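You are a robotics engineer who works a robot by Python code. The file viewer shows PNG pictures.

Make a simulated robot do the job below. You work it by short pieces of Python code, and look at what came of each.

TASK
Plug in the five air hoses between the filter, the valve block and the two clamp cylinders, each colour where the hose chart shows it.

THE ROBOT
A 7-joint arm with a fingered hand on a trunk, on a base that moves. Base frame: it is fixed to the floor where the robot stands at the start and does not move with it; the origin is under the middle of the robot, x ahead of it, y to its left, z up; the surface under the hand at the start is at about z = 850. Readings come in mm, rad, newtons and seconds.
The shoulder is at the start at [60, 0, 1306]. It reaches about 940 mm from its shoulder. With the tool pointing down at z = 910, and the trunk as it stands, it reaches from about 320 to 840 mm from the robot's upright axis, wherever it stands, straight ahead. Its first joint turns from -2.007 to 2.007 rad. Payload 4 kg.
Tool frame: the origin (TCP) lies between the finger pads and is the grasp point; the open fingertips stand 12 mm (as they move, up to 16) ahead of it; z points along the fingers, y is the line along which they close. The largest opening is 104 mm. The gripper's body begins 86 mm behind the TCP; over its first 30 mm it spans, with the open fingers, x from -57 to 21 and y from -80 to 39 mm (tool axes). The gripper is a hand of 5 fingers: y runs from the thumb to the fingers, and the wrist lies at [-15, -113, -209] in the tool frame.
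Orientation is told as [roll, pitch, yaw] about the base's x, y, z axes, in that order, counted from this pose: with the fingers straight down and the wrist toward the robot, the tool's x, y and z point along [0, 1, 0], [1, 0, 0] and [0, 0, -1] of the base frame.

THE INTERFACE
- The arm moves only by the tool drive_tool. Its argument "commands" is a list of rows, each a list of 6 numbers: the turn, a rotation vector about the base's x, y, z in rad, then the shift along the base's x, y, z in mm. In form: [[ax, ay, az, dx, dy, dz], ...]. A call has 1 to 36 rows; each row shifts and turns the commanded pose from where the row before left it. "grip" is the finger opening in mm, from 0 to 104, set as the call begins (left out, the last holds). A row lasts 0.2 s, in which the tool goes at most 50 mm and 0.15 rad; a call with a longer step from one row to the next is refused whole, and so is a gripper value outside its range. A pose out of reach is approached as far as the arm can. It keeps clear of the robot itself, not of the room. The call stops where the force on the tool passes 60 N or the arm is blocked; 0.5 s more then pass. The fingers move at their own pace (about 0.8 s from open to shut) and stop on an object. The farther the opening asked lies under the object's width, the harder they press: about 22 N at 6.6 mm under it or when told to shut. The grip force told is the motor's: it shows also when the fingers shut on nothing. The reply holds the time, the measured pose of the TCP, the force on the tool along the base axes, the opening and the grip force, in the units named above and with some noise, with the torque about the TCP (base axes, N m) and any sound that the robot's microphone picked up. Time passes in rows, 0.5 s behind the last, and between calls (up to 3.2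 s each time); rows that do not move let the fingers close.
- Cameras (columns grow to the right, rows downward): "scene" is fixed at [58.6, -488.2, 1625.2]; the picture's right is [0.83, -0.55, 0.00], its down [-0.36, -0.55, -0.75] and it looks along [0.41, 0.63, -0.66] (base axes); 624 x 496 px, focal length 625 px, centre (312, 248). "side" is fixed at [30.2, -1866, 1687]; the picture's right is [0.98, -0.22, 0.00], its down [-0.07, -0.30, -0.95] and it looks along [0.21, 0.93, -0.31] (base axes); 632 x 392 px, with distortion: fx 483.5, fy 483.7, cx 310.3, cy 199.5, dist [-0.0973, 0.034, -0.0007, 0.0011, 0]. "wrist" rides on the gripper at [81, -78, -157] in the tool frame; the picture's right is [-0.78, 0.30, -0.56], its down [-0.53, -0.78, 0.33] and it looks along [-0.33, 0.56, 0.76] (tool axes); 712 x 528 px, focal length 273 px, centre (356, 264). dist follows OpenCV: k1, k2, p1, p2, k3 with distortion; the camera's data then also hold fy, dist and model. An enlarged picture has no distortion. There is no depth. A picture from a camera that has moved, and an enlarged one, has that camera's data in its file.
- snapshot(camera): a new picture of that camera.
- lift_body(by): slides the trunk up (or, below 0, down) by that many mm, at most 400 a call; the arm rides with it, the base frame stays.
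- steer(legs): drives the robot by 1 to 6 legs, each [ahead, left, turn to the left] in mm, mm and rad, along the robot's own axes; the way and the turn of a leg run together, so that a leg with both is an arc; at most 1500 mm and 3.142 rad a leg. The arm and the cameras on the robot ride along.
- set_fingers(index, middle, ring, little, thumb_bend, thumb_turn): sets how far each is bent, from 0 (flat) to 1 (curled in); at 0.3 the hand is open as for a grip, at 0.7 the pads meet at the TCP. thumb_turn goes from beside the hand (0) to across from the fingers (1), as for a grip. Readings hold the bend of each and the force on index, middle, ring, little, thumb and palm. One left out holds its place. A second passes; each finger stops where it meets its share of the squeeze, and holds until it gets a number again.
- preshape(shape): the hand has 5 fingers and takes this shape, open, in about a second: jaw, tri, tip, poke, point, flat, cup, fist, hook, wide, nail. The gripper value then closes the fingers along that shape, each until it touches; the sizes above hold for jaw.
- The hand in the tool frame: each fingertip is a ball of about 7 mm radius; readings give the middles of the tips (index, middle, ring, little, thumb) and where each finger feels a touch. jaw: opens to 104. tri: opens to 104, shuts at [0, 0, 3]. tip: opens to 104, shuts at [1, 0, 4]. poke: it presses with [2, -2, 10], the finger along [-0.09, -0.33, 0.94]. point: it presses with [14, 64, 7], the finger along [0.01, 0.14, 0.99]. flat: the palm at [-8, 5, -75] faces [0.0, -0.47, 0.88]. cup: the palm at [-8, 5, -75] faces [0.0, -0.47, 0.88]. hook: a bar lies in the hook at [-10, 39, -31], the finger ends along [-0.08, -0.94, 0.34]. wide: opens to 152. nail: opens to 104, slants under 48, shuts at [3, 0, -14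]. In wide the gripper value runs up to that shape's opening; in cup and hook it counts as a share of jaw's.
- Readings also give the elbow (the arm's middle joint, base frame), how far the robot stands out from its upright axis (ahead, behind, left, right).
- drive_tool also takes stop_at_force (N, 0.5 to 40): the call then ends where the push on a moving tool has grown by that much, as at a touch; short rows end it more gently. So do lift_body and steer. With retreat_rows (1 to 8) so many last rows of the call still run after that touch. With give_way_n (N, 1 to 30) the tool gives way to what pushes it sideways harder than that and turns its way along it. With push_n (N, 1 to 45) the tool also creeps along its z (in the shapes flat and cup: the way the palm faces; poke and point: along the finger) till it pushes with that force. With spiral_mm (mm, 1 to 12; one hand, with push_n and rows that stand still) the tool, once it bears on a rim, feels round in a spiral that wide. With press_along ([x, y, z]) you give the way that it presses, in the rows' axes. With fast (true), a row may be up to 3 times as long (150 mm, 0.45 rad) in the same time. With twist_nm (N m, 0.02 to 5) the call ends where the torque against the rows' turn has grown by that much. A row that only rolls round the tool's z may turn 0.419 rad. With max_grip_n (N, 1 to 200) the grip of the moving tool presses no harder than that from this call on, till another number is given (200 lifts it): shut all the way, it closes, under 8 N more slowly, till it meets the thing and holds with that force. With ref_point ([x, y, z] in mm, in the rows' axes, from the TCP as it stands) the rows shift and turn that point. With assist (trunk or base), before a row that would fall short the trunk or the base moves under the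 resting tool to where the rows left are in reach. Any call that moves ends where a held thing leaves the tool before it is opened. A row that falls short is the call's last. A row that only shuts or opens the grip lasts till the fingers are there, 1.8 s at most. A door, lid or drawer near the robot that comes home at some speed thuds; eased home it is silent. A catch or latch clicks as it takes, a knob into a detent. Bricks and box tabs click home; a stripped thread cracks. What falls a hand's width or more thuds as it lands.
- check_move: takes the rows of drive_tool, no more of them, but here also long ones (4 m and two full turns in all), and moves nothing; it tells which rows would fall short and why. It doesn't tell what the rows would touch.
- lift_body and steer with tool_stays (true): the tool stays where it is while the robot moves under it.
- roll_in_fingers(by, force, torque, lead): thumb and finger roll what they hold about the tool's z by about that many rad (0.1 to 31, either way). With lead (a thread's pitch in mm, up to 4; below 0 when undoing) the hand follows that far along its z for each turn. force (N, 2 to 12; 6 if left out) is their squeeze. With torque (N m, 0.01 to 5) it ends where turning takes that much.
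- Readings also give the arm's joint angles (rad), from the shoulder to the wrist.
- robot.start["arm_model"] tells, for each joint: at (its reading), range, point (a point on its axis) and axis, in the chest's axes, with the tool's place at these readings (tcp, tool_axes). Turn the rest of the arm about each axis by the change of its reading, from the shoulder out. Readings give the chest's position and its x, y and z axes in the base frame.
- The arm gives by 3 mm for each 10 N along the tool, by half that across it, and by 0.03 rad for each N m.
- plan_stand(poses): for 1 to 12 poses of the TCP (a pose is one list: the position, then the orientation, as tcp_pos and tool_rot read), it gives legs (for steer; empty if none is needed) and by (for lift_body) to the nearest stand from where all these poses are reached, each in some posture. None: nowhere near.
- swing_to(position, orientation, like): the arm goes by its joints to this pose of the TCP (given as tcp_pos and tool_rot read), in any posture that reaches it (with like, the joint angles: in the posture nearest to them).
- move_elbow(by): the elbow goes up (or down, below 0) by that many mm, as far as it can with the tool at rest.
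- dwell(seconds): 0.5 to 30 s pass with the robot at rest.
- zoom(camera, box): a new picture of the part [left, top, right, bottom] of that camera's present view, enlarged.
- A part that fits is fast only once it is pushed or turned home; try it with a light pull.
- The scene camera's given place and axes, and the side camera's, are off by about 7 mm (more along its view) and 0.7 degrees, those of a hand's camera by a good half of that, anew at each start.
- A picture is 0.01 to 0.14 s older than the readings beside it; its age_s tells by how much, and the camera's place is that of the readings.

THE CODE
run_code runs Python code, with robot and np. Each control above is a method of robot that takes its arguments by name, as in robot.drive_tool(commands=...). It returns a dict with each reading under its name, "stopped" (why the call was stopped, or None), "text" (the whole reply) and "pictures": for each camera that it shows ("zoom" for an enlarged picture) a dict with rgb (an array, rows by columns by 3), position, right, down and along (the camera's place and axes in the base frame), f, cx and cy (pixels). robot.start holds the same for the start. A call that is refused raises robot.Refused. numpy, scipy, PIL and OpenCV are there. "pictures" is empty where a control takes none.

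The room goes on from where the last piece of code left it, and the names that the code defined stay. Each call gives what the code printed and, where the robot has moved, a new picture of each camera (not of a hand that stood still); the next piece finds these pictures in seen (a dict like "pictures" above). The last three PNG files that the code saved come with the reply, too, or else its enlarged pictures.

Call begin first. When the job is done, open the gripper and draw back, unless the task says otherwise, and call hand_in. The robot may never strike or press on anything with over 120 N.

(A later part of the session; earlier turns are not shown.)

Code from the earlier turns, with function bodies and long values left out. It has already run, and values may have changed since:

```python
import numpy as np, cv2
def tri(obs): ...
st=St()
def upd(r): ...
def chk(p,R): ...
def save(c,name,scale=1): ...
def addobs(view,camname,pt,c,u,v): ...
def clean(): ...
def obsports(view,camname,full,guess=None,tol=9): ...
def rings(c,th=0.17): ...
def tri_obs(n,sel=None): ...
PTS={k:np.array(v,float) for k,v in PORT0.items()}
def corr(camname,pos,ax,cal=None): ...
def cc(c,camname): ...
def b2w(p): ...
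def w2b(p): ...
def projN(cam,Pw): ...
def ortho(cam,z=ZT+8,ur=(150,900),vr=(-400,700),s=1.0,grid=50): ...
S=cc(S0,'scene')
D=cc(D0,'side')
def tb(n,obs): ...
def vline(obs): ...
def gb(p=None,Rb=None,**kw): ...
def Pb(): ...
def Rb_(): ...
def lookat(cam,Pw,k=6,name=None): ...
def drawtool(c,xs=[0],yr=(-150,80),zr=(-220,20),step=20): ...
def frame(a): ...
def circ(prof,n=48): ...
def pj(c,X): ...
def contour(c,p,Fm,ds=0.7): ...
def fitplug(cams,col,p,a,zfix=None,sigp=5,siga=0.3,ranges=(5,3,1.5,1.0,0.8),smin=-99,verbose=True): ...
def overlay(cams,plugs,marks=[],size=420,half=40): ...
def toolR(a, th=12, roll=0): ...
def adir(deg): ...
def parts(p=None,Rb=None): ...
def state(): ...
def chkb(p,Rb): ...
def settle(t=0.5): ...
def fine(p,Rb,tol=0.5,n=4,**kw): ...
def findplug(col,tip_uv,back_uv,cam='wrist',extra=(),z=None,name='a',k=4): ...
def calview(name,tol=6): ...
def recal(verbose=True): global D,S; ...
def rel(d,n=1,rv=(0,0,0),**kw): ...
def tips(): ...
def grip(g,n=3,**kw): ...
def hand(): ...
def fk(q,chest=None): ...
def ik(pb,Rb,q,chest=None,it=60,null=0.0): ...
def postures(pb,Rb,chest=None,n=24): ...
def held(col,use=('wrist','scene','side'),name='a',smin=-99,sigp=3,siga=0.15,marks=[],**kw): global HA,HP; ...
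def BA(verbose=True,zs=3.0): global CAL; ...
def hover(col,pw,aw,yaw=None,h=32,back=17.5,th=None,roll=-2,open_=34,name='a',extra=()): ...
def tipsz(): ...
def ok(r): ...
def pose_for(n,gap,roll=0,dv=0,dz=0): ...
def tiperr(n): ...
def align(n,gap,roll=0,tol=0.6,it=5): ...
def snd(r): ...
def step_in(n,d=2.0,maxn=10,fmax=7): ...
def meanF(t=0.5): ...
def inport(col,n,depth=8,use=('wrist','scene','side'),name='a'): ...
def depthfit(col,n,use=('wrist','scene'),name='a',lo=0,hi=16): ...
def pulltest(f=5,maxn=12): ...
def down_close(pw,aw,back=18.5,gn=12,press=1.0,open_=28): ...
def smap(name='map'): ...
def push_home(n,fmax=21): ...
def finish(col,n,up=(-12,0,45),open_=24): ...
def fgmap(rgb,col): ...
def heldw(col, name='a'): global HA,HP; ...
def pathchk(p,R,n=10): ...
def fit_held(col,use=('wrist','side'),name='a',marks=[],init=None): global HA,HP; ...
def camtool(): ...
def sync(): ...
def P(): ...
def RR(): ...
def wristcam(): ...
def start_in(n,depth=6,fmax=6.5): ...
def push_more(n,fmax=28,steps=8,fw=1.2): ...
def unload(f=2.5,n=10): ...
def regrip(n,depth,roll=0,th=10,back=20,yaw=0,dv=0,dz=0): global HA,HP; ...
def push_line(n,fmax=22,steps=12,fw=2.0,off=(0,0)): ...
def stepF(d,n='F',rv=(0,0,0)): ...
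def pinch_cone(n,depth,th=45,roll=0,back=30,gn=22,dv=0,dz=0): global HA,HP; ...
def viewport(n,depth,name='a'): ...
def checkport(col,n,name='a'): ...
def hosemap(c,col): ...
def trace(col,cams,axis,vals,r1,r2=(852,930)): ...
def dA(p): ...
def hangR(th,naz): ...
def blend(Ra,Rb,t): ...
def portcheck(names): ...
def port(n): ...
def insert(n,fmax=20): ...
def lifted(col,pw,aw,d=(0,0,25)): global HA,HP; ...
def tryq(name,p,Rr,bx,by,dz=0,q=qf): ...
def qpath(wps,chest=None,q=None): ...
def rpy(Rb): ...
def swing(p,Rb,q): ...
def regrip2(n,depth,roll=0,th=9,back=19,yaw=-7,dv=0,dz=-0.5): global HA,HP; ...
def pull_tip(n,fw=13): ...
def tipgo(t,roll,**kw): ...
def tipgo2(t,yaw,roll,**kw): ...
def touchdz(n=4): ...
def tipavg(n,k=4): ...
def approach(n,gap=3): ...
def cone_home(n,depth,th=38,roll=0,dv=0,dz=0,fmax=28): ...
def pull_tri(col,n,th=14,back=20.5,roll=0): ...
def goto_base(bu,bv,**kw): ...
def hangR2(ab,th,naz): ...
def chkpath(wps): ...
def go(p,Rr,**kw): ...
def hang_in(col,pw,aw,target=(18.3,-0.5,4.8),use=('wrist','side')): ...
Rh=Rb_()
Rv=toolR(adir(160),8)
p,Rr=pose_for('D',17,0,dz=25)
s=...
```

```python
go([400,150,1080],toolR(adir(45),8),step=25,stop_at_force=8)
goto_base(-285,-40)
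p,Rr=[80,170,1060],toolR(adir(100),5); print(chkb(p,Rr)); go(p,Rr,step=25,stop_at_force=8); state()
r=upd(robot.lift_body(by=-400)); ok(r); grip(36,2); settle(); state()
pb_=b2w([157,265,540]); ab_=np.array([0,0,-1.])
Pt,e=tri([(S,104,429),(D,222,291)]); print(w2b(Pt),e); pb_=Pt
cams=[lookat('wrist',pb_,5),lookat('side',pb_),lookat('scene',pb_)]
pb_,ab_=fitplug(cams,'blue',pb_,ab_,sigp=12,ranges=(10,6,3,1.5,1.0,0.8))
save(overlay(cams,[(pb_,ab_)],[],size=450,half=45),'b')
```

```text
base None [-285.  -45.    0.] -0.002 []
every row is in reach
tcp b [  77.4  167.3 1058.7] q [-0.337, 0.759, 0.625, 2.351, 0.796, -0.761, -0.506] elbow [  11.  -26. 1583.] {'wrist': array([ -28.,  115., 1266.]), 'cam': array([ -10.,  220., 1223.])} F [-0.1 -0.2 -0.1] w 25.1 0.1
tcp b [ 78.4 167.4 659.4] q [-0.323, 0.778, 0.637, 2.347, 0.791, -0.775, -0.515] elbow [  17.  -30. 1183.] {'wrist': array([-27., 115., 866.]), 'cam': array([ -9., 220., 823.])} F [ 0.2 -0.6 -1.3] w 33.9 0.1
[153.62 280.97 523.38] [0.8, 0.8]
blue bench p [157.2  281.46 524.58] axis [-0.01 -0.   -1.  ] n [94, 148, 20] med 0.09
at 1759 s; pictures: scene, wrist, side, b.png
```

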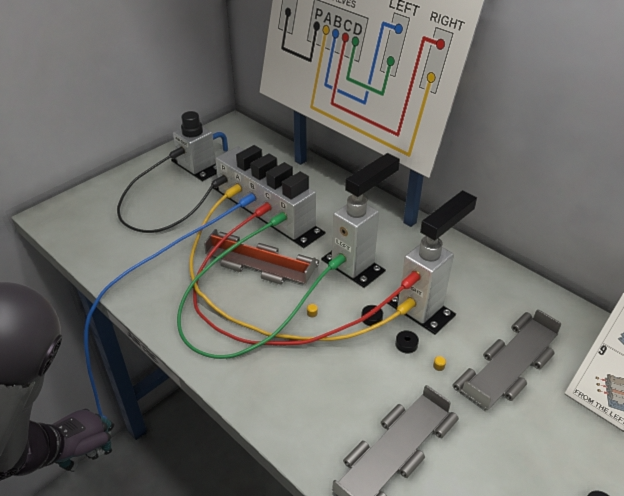

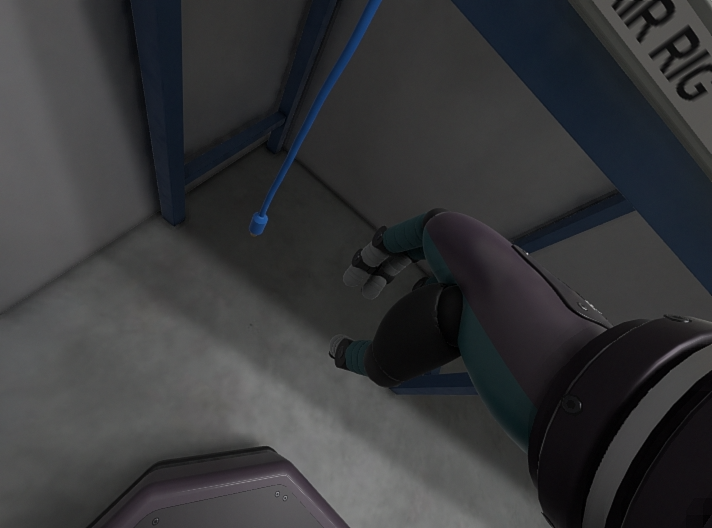

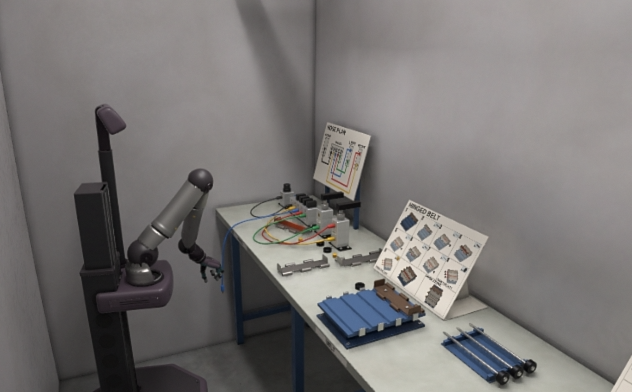

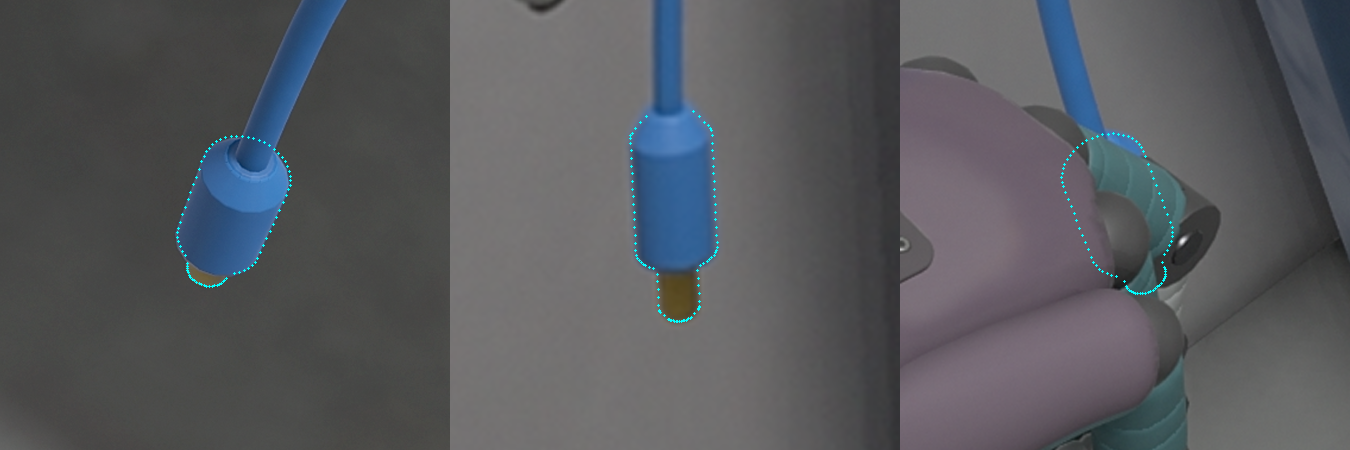

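```python
R=hangR2(w2b(ab_),8,165); pin=w2b(pb_)-18.5*w2b(ab_); g=pin-R@[0,-0.5,3.3]; Rm=blend(Rb_(),R,0.5)
wp=[([68,315,680],Rb_()),([60,335,610],Rm),(g-90*R[:,2],R)]; t=chkpath(wp+[(g,R)]); print(t); assert t.startswith('every')
for p,Rr in wp: go(p,Rr,step=20,stop_at_force=8)
go(g-35*R[:,2],R,step=10,stop_at_force=5); settle(); state()
cams=[lookat('wrist',pb_,4),lookat('side',pb_)]
pb_,ab_=fitplug(cams,'blue',pb_,ab_,sigp=8,ranges=(6,3,1.5,1.0,0.8)); e=RR().T@(pb_-P()); print('in tool',e,RR().T@ab_)
assert abs(e[0]-18)<6 and abs(e[1])<6 and abs(e[2]-41)<6
pb2,ab2=hang_in('blue',pb_,ab_)
```

```text
every row is in reach
tcp b [120.3 291.1 549.2] q [-1.393, 1.529, 0.002, 1.71, 0.785, -1.518, -1.412] elbow [-93. 265. 947.] {'wrist': array([-106.,  235.,  596.]), 'cam': array([-62., 259., 493.])} F [ 0.2 -0.2 -0.5] w 33.9 0.1
blue bench p [156.97 280.42 525.16] axis [-0.    0.01 -1.  ] n [167, 147] med 0.05
in tool [18.   -0.75 41.41] [0.99 0.01 0.15]
in tool [19.22 -0.74  4.1 ] [0.99 0.01 0.15]
in tool [17.53  0.17  5.18] [0.99 0.01 0.15]
in tool [17.79 -0.26  5.22] [0.99 0.01 0.16]
at 1781 s; pictures: scene, wrist, side, a.png
```

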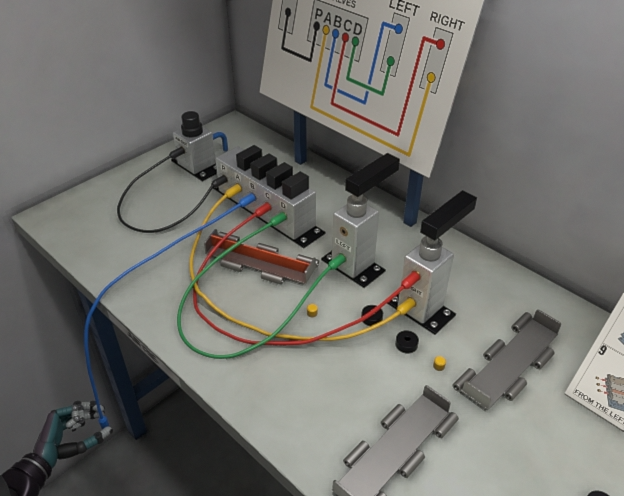

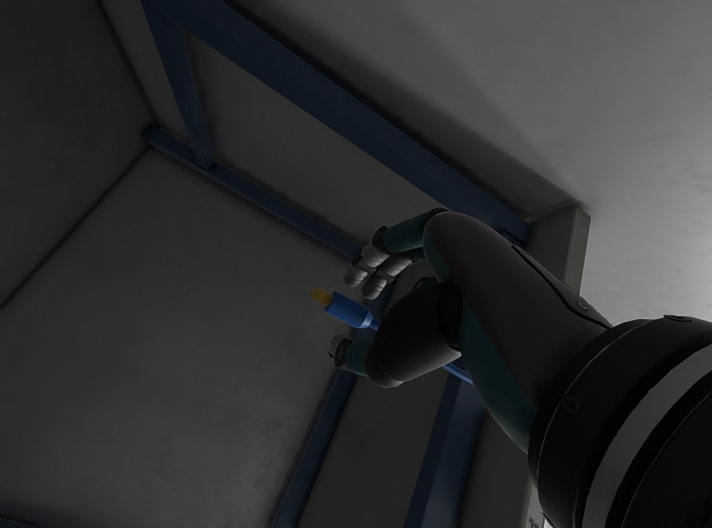

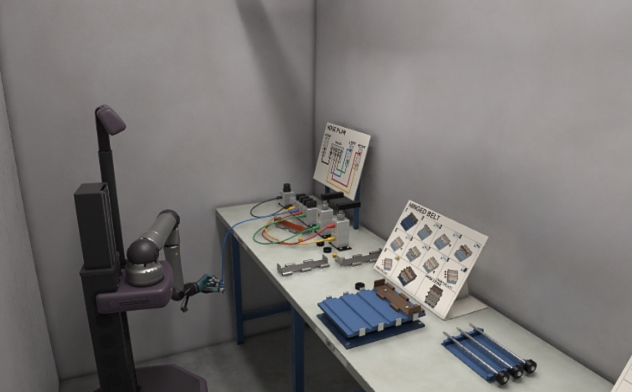

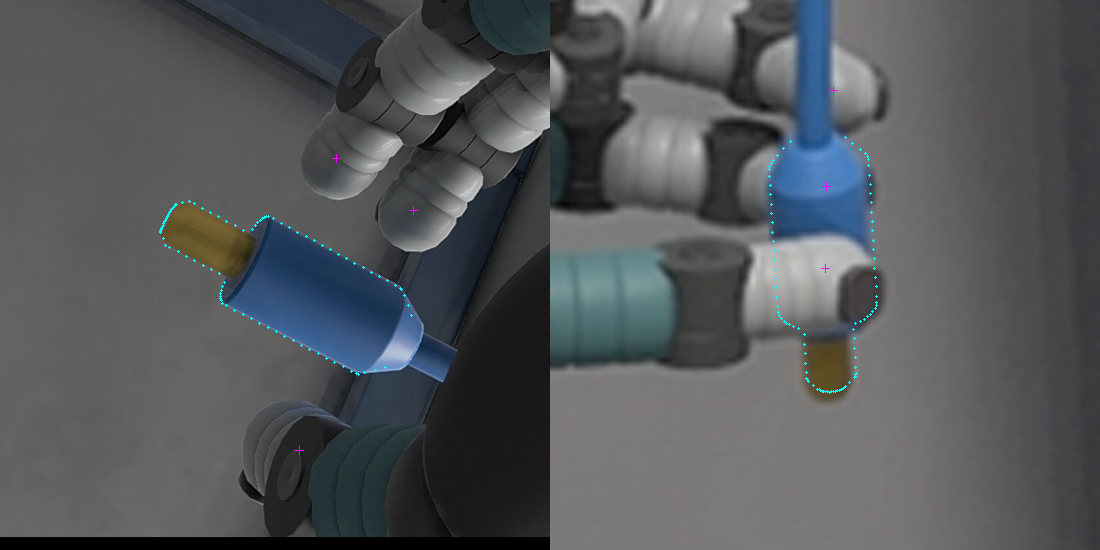

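```python
grip(0,6,max_grip_n=11); hand(); dz=touchdz(); print(dz)
HP=np.array([18.0,-2,5.8]); HA=np.array([.99,-.05,.15])
fit_held2('blue',use=('wrist',),p0z=0.15,sp=0.03,marks=tips())
assert np.abs(dz).max()<1.3 and st.r['finger forces'][4]>8
Rh=Rb_(); Rv=toolR(adir(160),8)
wp=[([70,290,620],blend(Rh,Rv,0.4)),([-15,295,735],blend(Rh,Rv,0.75))]
t=chkpath(wp); print(t); assert t.startswith('every')
for p,Rr in wp: go(p,Rr,step=12,rstep=0.07)
state(); hand()
r=upd(robot.lift_body(by=250,tool_stays=True)); ok(r); state()
```

```text
w 12.3 g 11.3 ff [4.6, 4.8, 0.0, 0.0, 9.7, 0.0] tips [[8.9, 12.8, 4.3], [-9.5, 11.9, 3.5], [-0.2, -13.0, 3.3]] touch [[8.3, 8.1, 3.4], [-8.1, 6.5, 2.6], None, None, [-0.2, -8.7, 2.1]] []
[-1.6 -0.3 -0.8]
blue in tool [17.33  1.28  5.97] [0.99 0.03 0.17] n [179] pin [ 0.   -0.32  3.4 ] [-17.5  -1.2   0.4]
Traceback (most recent call last):
  File "code190", line 4, in <module>
    assert np.abs(dz).max()<1.3 and st.r['finger forces'][4]>8
           ^^^^^^^^^^^^^^^^^^^^^^^^^^^^^^^^^^^^^^^^^^^^^^^^^^^
AssertionError
at 1785 s; pictures: scene, wrist, side, a.png
```

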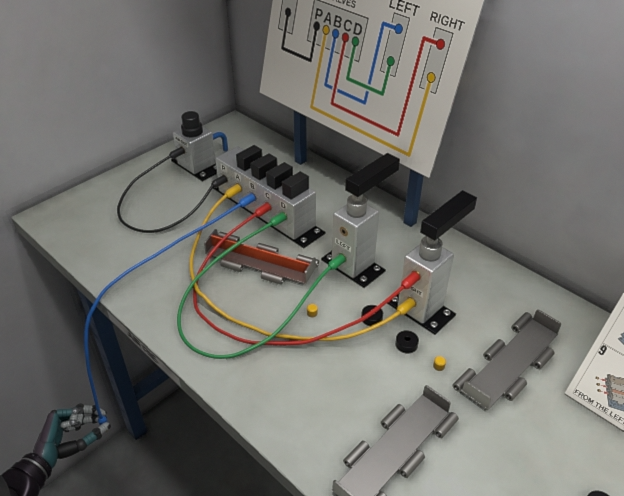

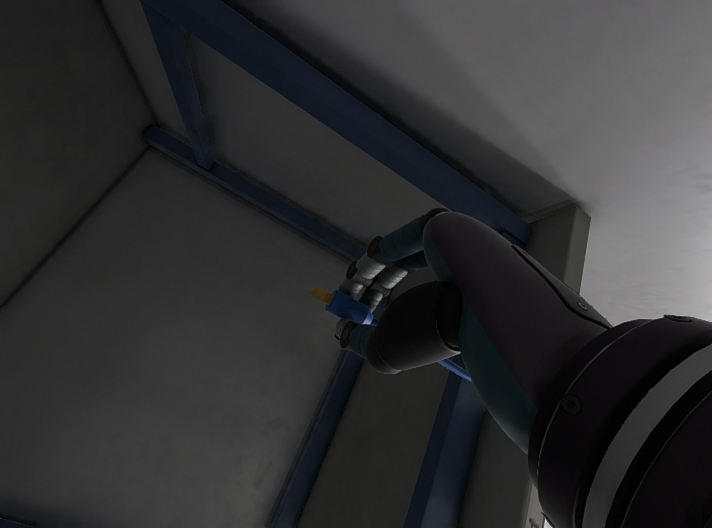

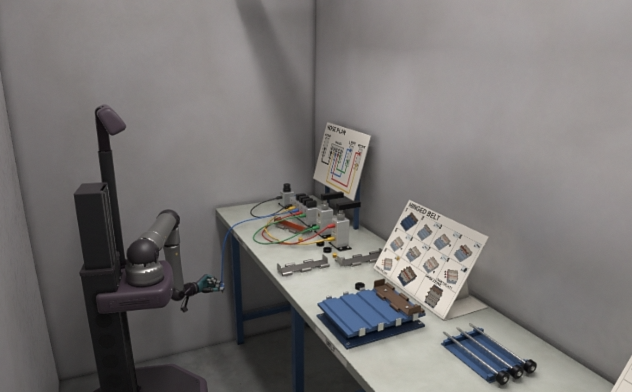

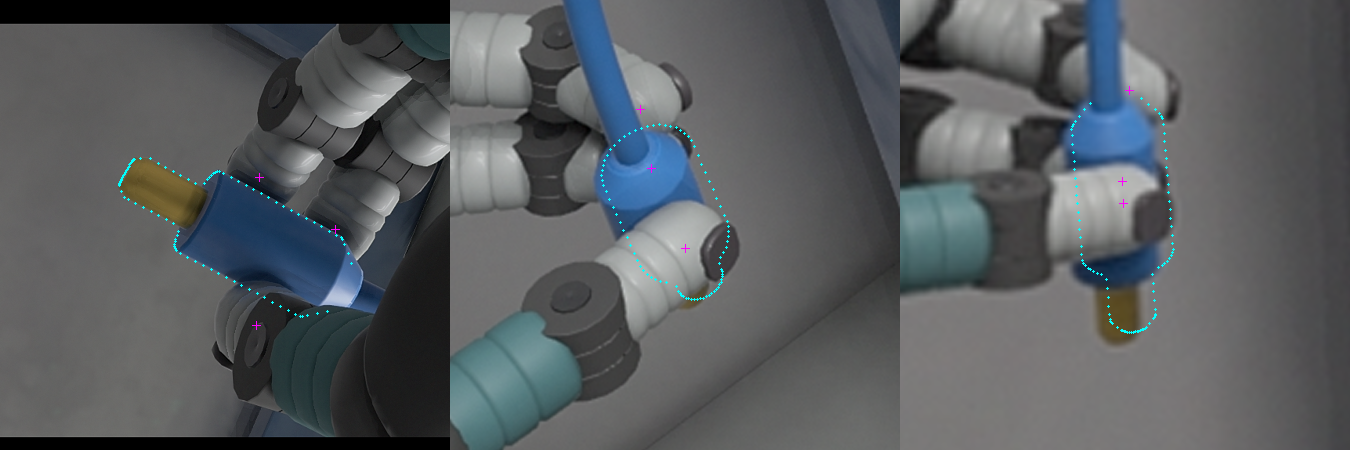

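```python
grip(34,3); ok(rel(w2b(RR()@[-0.5,0,-1.5]))); upd(robot.dwell(seconds=4))
grip(0,6,max_grip_n=11); hand(); dz=touchdz(5); print(dz)
HP=np.array([18.0,-1,5.8]); HA=np.array([.99,0,.15])
fit_held2('blue',use=('wrist',),p0z=0.15,sp=0.03,marks=tips())
```

```text
w 11.7 g 11.0 ff [5.0, 4.8, 0.0, 0.0, 9.9, 0.0] tips [[8.9, 11.7, 4.9], [-9.3, 10.5, 4.0], [-0.1, -13.9, 1.7]] touch [[8.1, 7.3, 5.5], [-8.0, 6.7, 4.0], None, None, [-0.2, -9.4, 2.5]] []
[0.4 0.2 1.3]
blue in tool [17.72 -1.6   7.1 ] [ 0.98 -0.01  0.19] n [176] pin [ 0.  -1.4  3.4] [-18.1   0.1  -0.3]
at 1795 s; pictures: scene, wrist, side, a.png
```

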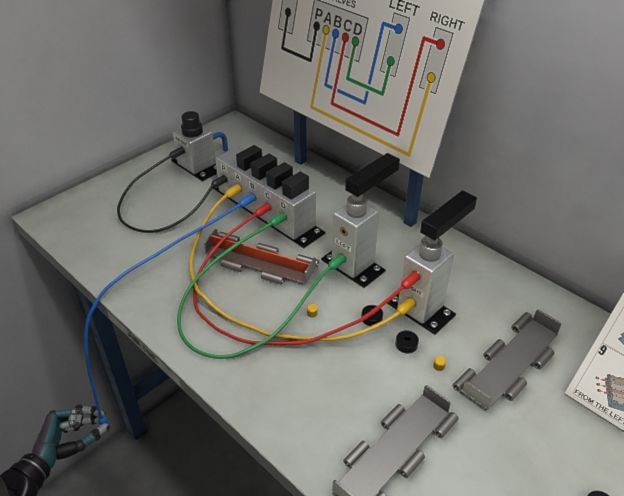

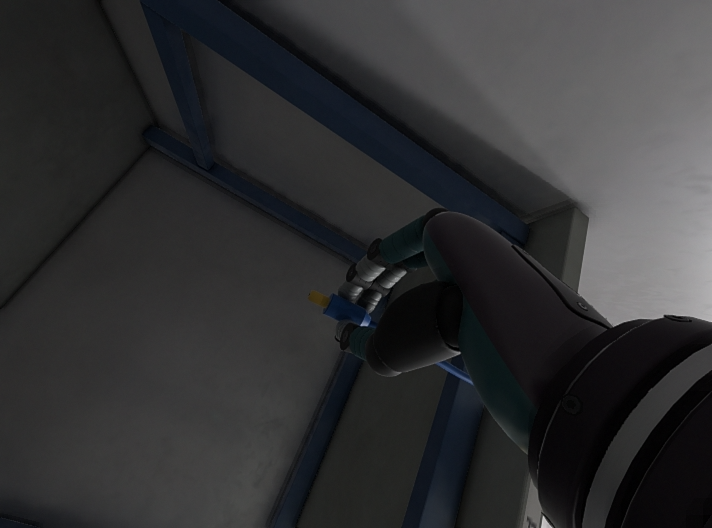

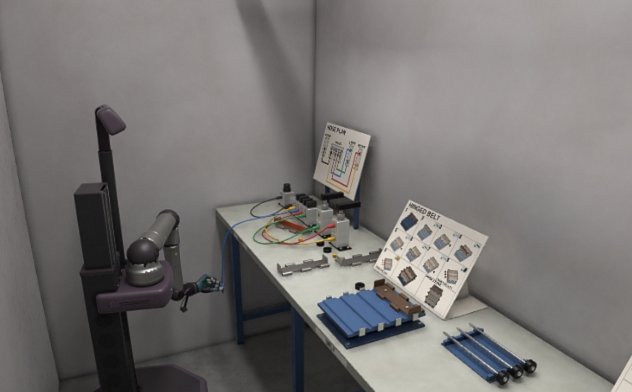

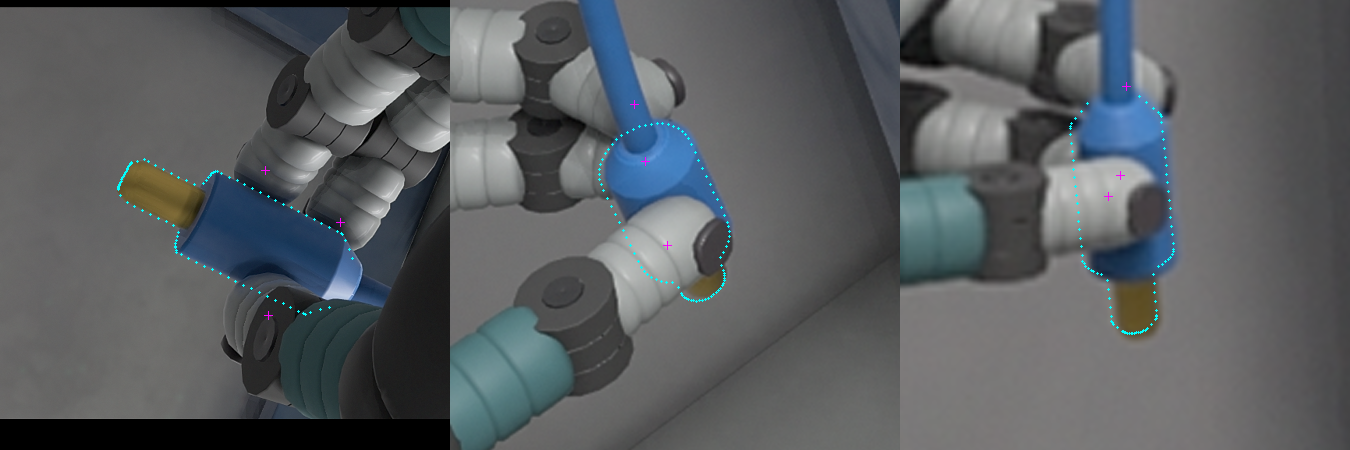

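```python
grip(34,3); ok(rel(w2b(RR()@[0,0,0.85]))); upd(robot.dwell(seconds=5))
grip(0,6,max_grip_n=11); hand(); dz=touchdz(5); print(dz)
HP=np.array([18.0,-1,5.8]); HA=np.array([.99,0,.15])
fit_held2('blue',use=('wrist',),p0z=0.15,sp=0.03,marks=tips())
```

```text
w 9.6 g 10.8 ff [5.0, 6.3, 0.0, 0.0, 11.1, 0.0] tips [[8.6, 11.5, 3.5], [-7.3, 9.7, 4.2], [0.2, -14.5, 3.9]] touch [[8.5, 5.3, 5.0], [-7.8, 5.5, 2.2], None, None, [-0.2, -10.2, 3.9]] []
[ 0.4 -0.7 -0.1]
blue in tool [18.14 -2.13  7.32] [0.98 0.03 0.19] n [180] pin [ 0.  -2.4  3.4] [-18.6   0.3  -0.4]
at 1806 s; pictures: scene, wrist, side, a.png
```

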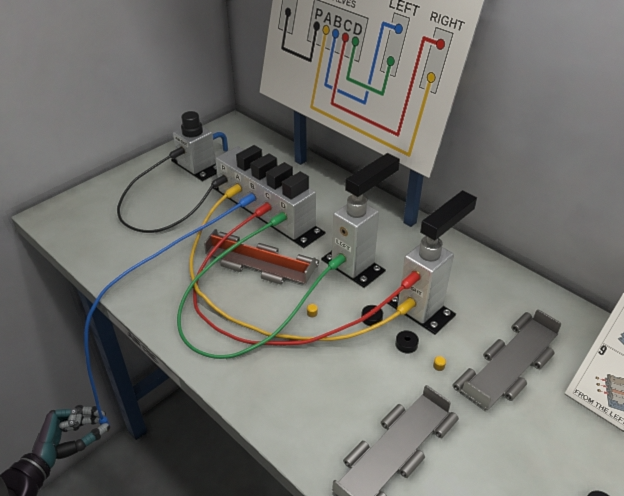

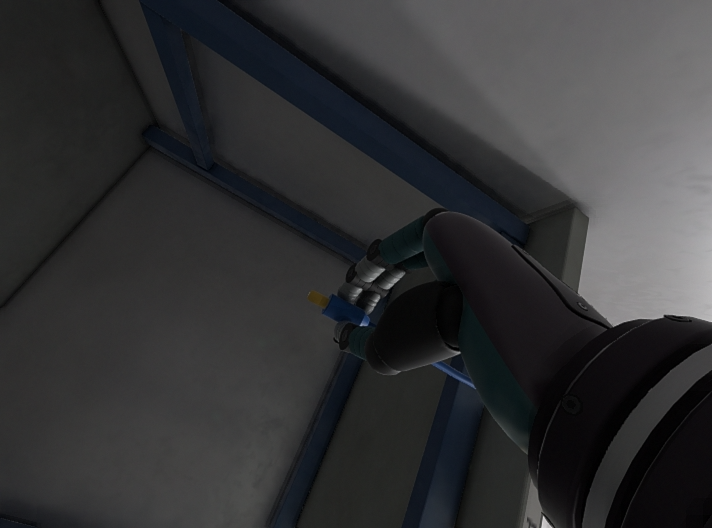

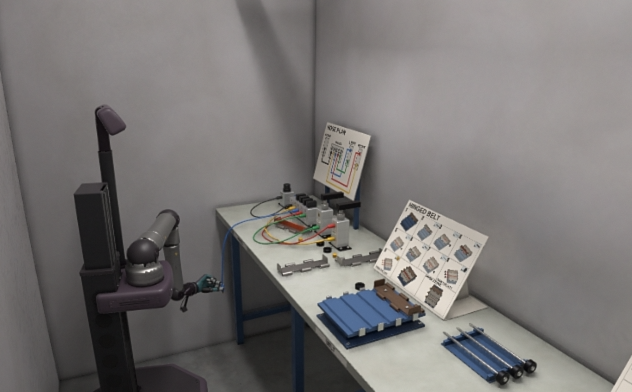

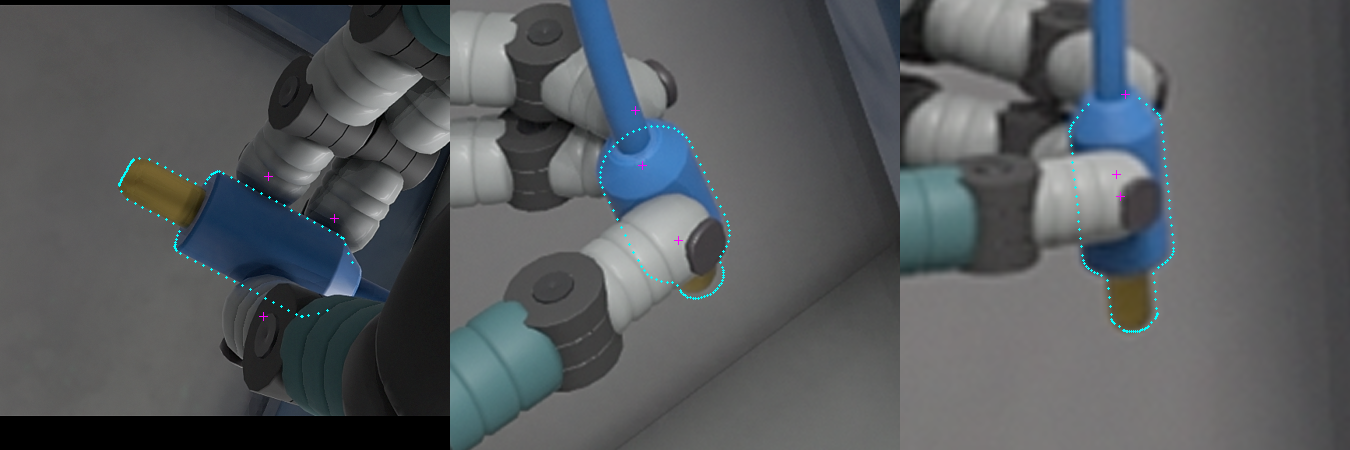

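```python
Rh=Rb_(); Rv=toolR(adir(160),8)
wp=[([70,290,620],blend(Rh,Rv,0.4)),([-20,295,735],blend(Rh,Rv,0.75))]
t=chkpath(wp); print(t); assert t.startswith('every')
for p,Rr in wp: go(p,Rr,step=12,rstep=0.07)
state(); hand()
r=upd(robot.lift_body(by=250,tool_stays=True)); ok(r)
wp=[([-40,300,880],toolR(adir(155),6))]; t=chkpath(wp); print(t); assert t.startswith('every')
go(*wp[0],step=12,rstep=0.07); state()
r=upd(robot.lift_body(by=150)); ok(r); state(); hand()
```

```text
every row is in reach
tcp b [-21.8 298.6 735.4] q [-0.974, 0.415, 0.368, 2.29, 0.749, -0.333, -1.08] elbow [-124.   42. 1251.] {'wrist': array([-95., 201., 940.]), 'cam': array([-159.,  261.,  866.])} F [-0.9 -0.3  0.3] w 8.4 10.5
w 8.4 g 10.5 ff [4.8, 6.2, 0.0, 0.0, 11.0, 0.1] tips [[8.4, 10.5, 4.0], [-7.3, 9.7, 4.2], [1.0, -15.2, 3.1]] touch [[9.1, 6.4, 5.1], [-6.9, 6.3, 4.0], None, None, [-0.2, -9.8, 3.6]] []
every row is in reach
tcp b [-38.4 299.4 879.5] q [-0.593, 0.894, 0.602, 2.227, 0.227, -0.459, -0.677] elbow [  27.   45. 1399.] {'wrist': array([ -52.,  182., 1086.]), 'cam': array([-129.,  256., 1045.])} F [-0.1  0.7 -0.7] w 7.7 11.1
tcp b [ -39.6  300.2 1029.1] q [-0.583, 0.906, 0.613, 2.225, 0.236, -0.464, -0.698] elbow [  29.   44. 1544.] {'wrist': array([ -52.,  183., 1236.]), 'cam': array([-130.,  257., 1194.])} F [-0.3  0.5 -0.3] w 7.8 10.9
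w 7.8 g 10.9 ff [4.8, 6.7, 0.0, 0.1, 11.2, 0.0] tips [[8.4, 10.5, 4.0], [-9.0, 9.6, 4.7], [0.4, -15.6, 2.9]] touch [[9.1, 5.9, 6.0], [-6.7, 6.2, 3.8], None, None, [-0.4, -10.0, 4.7]] []
at 1822 s; pictures: scene, wrist, side
```

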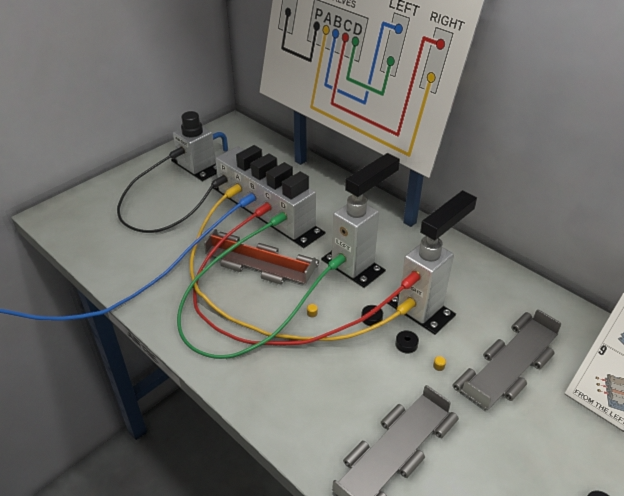

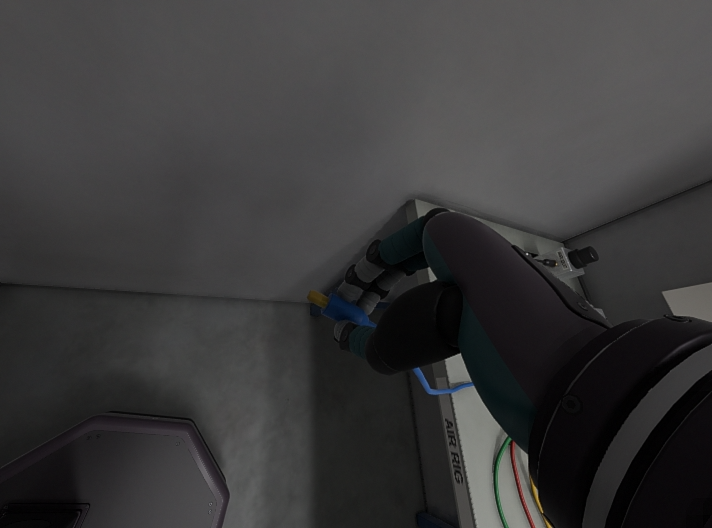

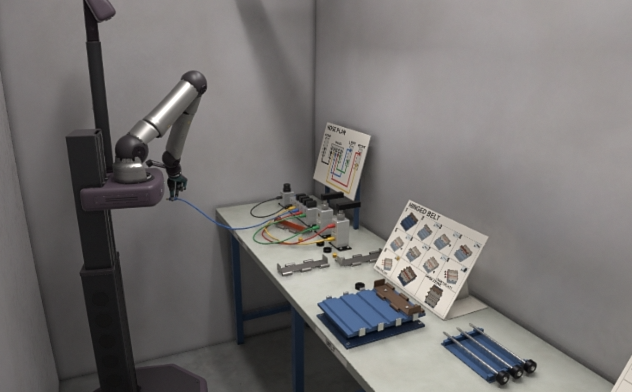

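```python
wp=[([110,270,1120],toolR(adir(115),8)),([250,190,1170],toolR(adir(70),8)),([350,80,1130],toolR(adir(25),8))]
t=chkpath(wp); print(t); qpath(wp); assert t.startswith('every')
for p,Rr in wp: go(p,Rr,step=12,rstep=0.07)
state(); hand()
```

```text
every row is in reach
[110, 270, 1120] e 0.000 [-0.69  0.56  0.32  2.1   0.92 -0.28 -0.67] elbow [ -60.   29. 1628.] {'wrist': array([  26.,  182., 1325.]), 'cam': array([  15.,  290., 1287.])}
[250, 190, 1170] e 0.000 [-0.58  0.58  0.3   1.81  1.89 -0.63 -1.15] elbow [ -46.   13. 1623.] {'wrist': array([ 129.,  187., 1375.]), 'cam': array([ 197.,  272., 1337.])}
[350, 80, 1130] e 0.000 [-0.31  0.94  0.53  1.4   1.9  -1.16 -0.84] elbow [  55.  -30. 1539.] {'wrist': array([ 262.,  164., 1335.]), 'cam': array([ 370.,  175., 1297.])}
tcp b [ 350.6   79.9 1129.8] q [-0.641, 0.857, -0.005, 1.403, 2.304, -0.937, -0.997] elbow [  16.   51. 1562.] {'wrist': array([ 264.,  165., 1335.]), 'cam': array([ 372.,  176., 1296.])} F [-0.4  0.6 -0.2] w 7.6 7.7
w 7.6 g 7.7 ff [3.5, 5.4, 0.0, 0.0, 8.4, 0.1] tips [[8.5, 10.1, 4.4], [-8.3, 11.3, 4.6], [-0.1, -15.2, 3.0]] touch [[8.7, 6.5, 5.1], [-7.3, 6.5, 3.4], None, None, [-0.1, -10.3, 4.2]] []
at 1833 s; pictures: scene, wrist, side
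```

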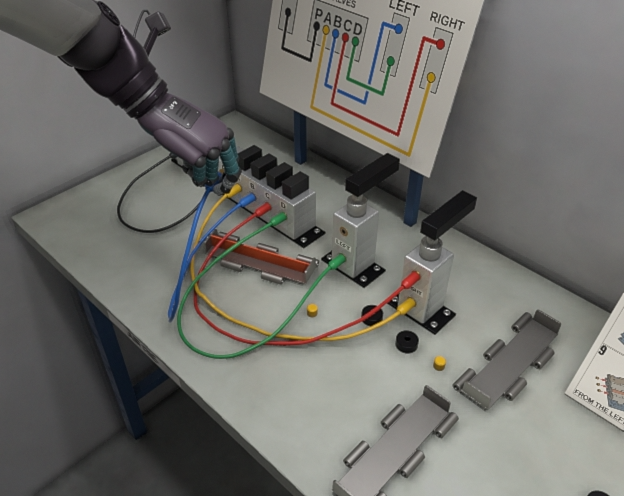

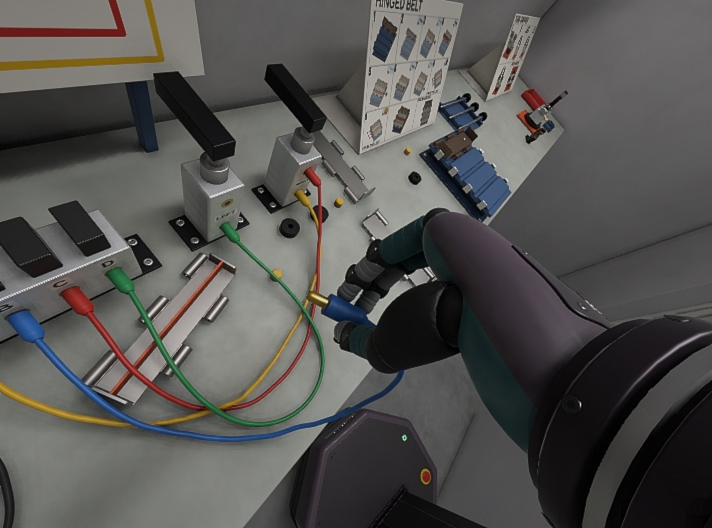

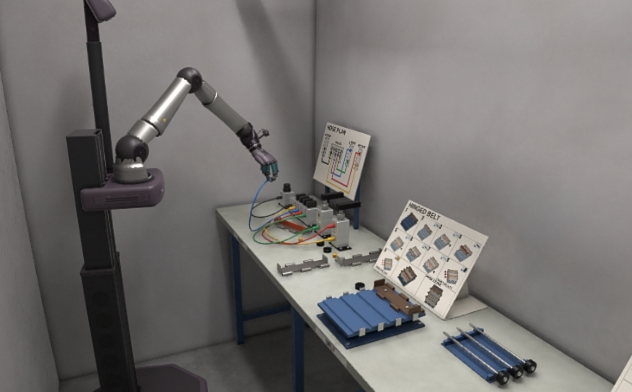

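```python
go([420,35,1030],toolR(adir(5),9),step=14,rstep=0.07)
goto_base(-20,10,tool_stays=True)
go([445,22,985],toolR(adir(0),9),step=10); settle(); state(); hand()
portcheck(['LT'])
fit_held2('blue',use=('wrist','side'),p0z=0.15,sp=0.06)
```

```text
base None [-25.  13.   0.] 0.002 []
tcp b [443.4  22.3 984.9] q [-0.737, 0.995, -0.199, 1.883, 2.232, -0.628, -0.271] elbow [ 281.  148. 1524.] {'wrist': array([ 396.,  136., 1188.]), 'cam': array([ 499.,  101., 1152.])} F [ 0.3 -1.2  0.3] w 9.3 7.6
w 9.3 g 7.6 ff [2.8, 5.1, 0.0, 0.0, 7.8, 0.0] tips [[9.0, 11.2, 4.2], [-8.5, 10.4, 3.8], [-0.2, -15.6, 2.8]] touch [[9.0, 6.0, 4.8], [-7.1, 6.3, 4.6], None, None, [1.0, -10.0, 4.2]] []
LT seen minus model [-0.6 -0.1  0.2]
blue in tool [18.91 -2.37  7.18] [ 0.98 -0.    0.19] n [175, 48] pin [ 0.  -2.4  3.4] [-19.3   0.1   0. ]
at 1844 s; pictures: scene, wrist, side, a.png
```

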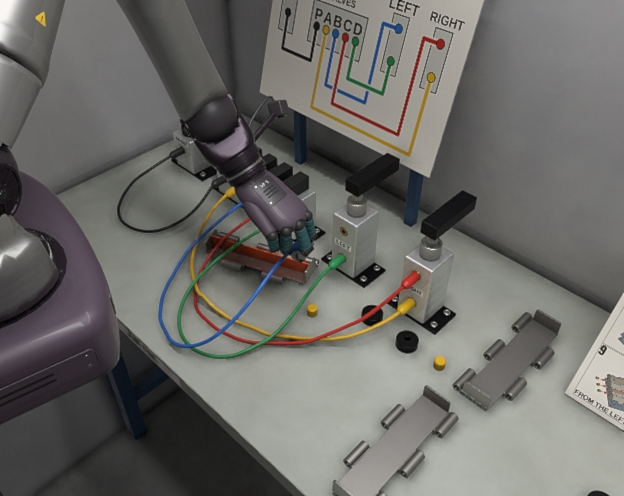

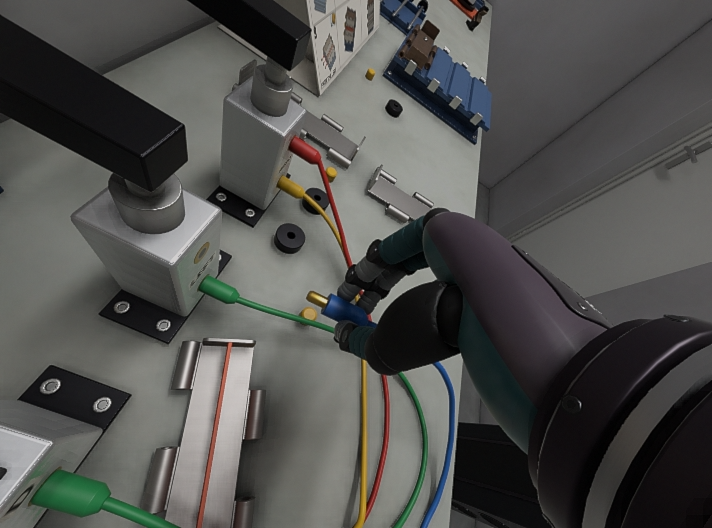

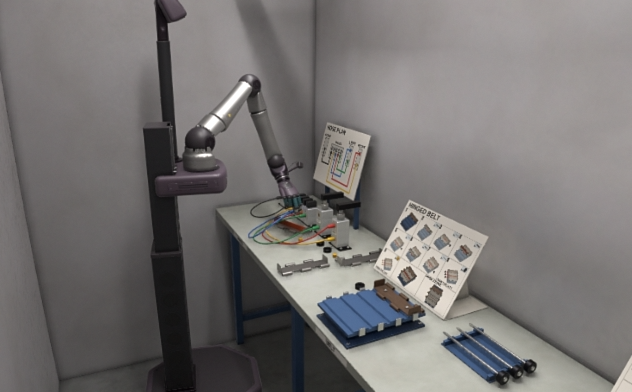

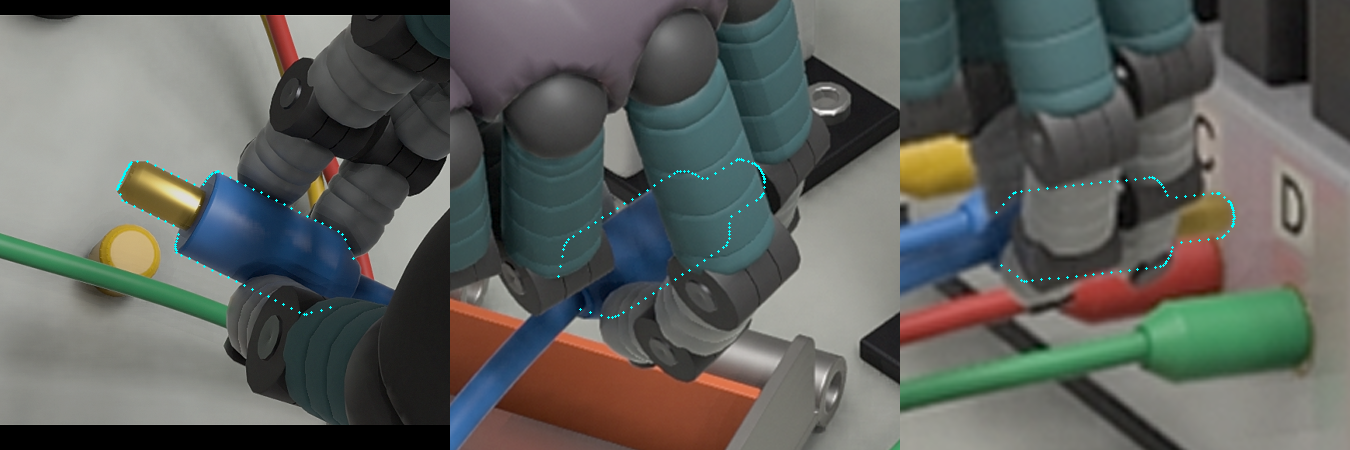

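```python
OFF=np.array([-0.5,-0.1,0.2])
p,Rr=pose_for('LT',17,0,dz=10); go(p,Rr,step=10,stop_at_force=5)
align('LT',17,0,tol=0.9,it=3); settle()
fit_held2('blue',use=('wrist','side'),p0z=0.17,sp=0.05,marks=[PTS['LT']],name='b'); print(tiperr('LT'))
align('LT',4,0,tol=0.9,it=3)
for i in range(16):
    e=tiperr('LT')[0]; d=[1.6,0,0]
    if e[0]<0: d=[1.6,-0.4*e[1],-0.4*e[2]]
    F,s=stepF(d,'LT')
    if s or -F[0]>10.5 or st.r['stopped']: break
    if -F[0]>6.5 and tiperr('LT')[0][0]<2.5: print('not entering'); break
hand(); viewport('LT',8)
```

```text
aligned (array([-18.33,  -0.36,   0.65]), array([ 0.1, -0.1])) 2
blue in tool [18.78 -3.02  5.91] [ 0.99 -0.03  0.13] n [169, 48] pin [ 0.  -2.6  3.4] [-18.9   0.1   0.1]
(array([-18.72,   0.46,   2.86]), array([1.7, 3.9]))
aligned (array([-3.64, -0.07, -0.13]), array([-0.3, -0.2])) 0
 d [1.6 0.  0.1] [-2.31 -0.23 -0.42] F [ 0.4  0.5 -0.3] T [-0.01 -0.02 -0.03] w 9.7 [3.2, 5.6, 8.5] tipx [9.2, -9.2, -0.2]  
 d [1.6 0.1 0.2] [-0.42 -0.43  0.33] F [-0.7 -0.3 -0.3] T [-0.   -0.05 -0.01] w 9.7 [3.2, 5.5, 8.5] tipx [9.2, -9.2, -0.2]  
 d [ 1.6  0.2 -0.1] [ 1.84 -0.97  0.4 ] F [ 0.1 -0.1 -0.6] T [-0.03  0.01 -0.01] w 9.7 [3.2, 5.5, 8.4] tipx [9.2, -9.2, -0.2]  
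 d [1.6 0.  0. ] [2.46 0.82 0.8 ] F [ 0.1  0.4 -0.3] T [ 0.01  0.01 -0.03] w 9.7 [3.3, 5.6, 8.5] tipx [9.2, -9.2, -0.2]  
 d [1.6 0.  0. ] [ 2.47  1.1  -0.22] F [-1.1 -0.2 -0.2] T [-0.01 -0.01 -0.02] w 8.5 [4.4, 5.1, 8.7] tipx [9.2, -9.2, -0.2]  
 d [1.6 0.  0. ] [ 3.11  1.5  -0.33] F [-2.2 -0.9  1. ] T [-0.03 -0.   -0.01] w 8.2 [5.7, 6.9, 11.1] tipx [8.7, -8.1, -0.2]  
 d [1.6 0.  0. ] [6.29 0.12 0.16] F [-4.2 -0.4  0.1] T [0.05 0.02 0.  ] w 8.2 [5.4, 7.8, 11.6] tipx [8.7, -7.4, -0.9]  
 d [1.6 0.  0. ] [ 6.65 -0.6  -1.02] F [-5.7 -0.8  0.5] T [0.01 0.04 0.01] w 8.1 [5.3, 8.2, 11.8] tipx [8.7, -7.4, -0.9]  
 d [1.6 0.  0. ] [ 8.99 -0.14 -0.89] F [-4.2 -0.2  0.4] T [ 0.06 -0.01  0.01] w 8.3 [5.5, 7.3, 12.0] tipx [8.7, -9.5, 0.2]  
 d [1.6 0.  0. ] [ 9.45 -0.46  0.44] F [-6.  -0.5  0.9] T [0.   0.01 0.05] w 8.3 [5.8, 7.6, 12.0] tipx [8.7, -9.5, -0.6]  
 d [1.6 0.  0. ] [10.92 -1.1  -0.07] F [-7.8 -0.7  0.5] T [-0.01  0.03  0.03] w 8.3 [5.5, 8.2, 12.3] tipx [8.7, -9.5, -0.6]  
 d [1.6 0.  0. ] [10.97 -0.29 -0.08] F [-9.  -0.7  0.5] T [-0.    0.04  0.  ] w 8.3 [5.6, 8.0, 12.1] tipx [8.7, -9.5, -0.6]  
 d [1.6 0.  0. ] [10.94 -0.48 -0.76] F [-10.5  -0.6   0.8] T [0.   0.02 0.01] w 8.6 [5.6, 7.3, 12.1] tipx [8.7, -8.0, -0.6]  
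w 8.6 g 11.0 ff [5.6, 7.3, 0.0, 0.1, 12.1, 0.1] tips [[8.7, 10.2, 4.4], [-8.0, 9.2, 4.9], [-0.6, -14.8, 3.0]] touch [[8.7, 5.2, 4.8], [-7.4, 6.0, 4.6], None, None, [-1.1, -10.5, 4.5]] []
at 1863 s; pictures: scene, wrist, side, b.png, a.png
```

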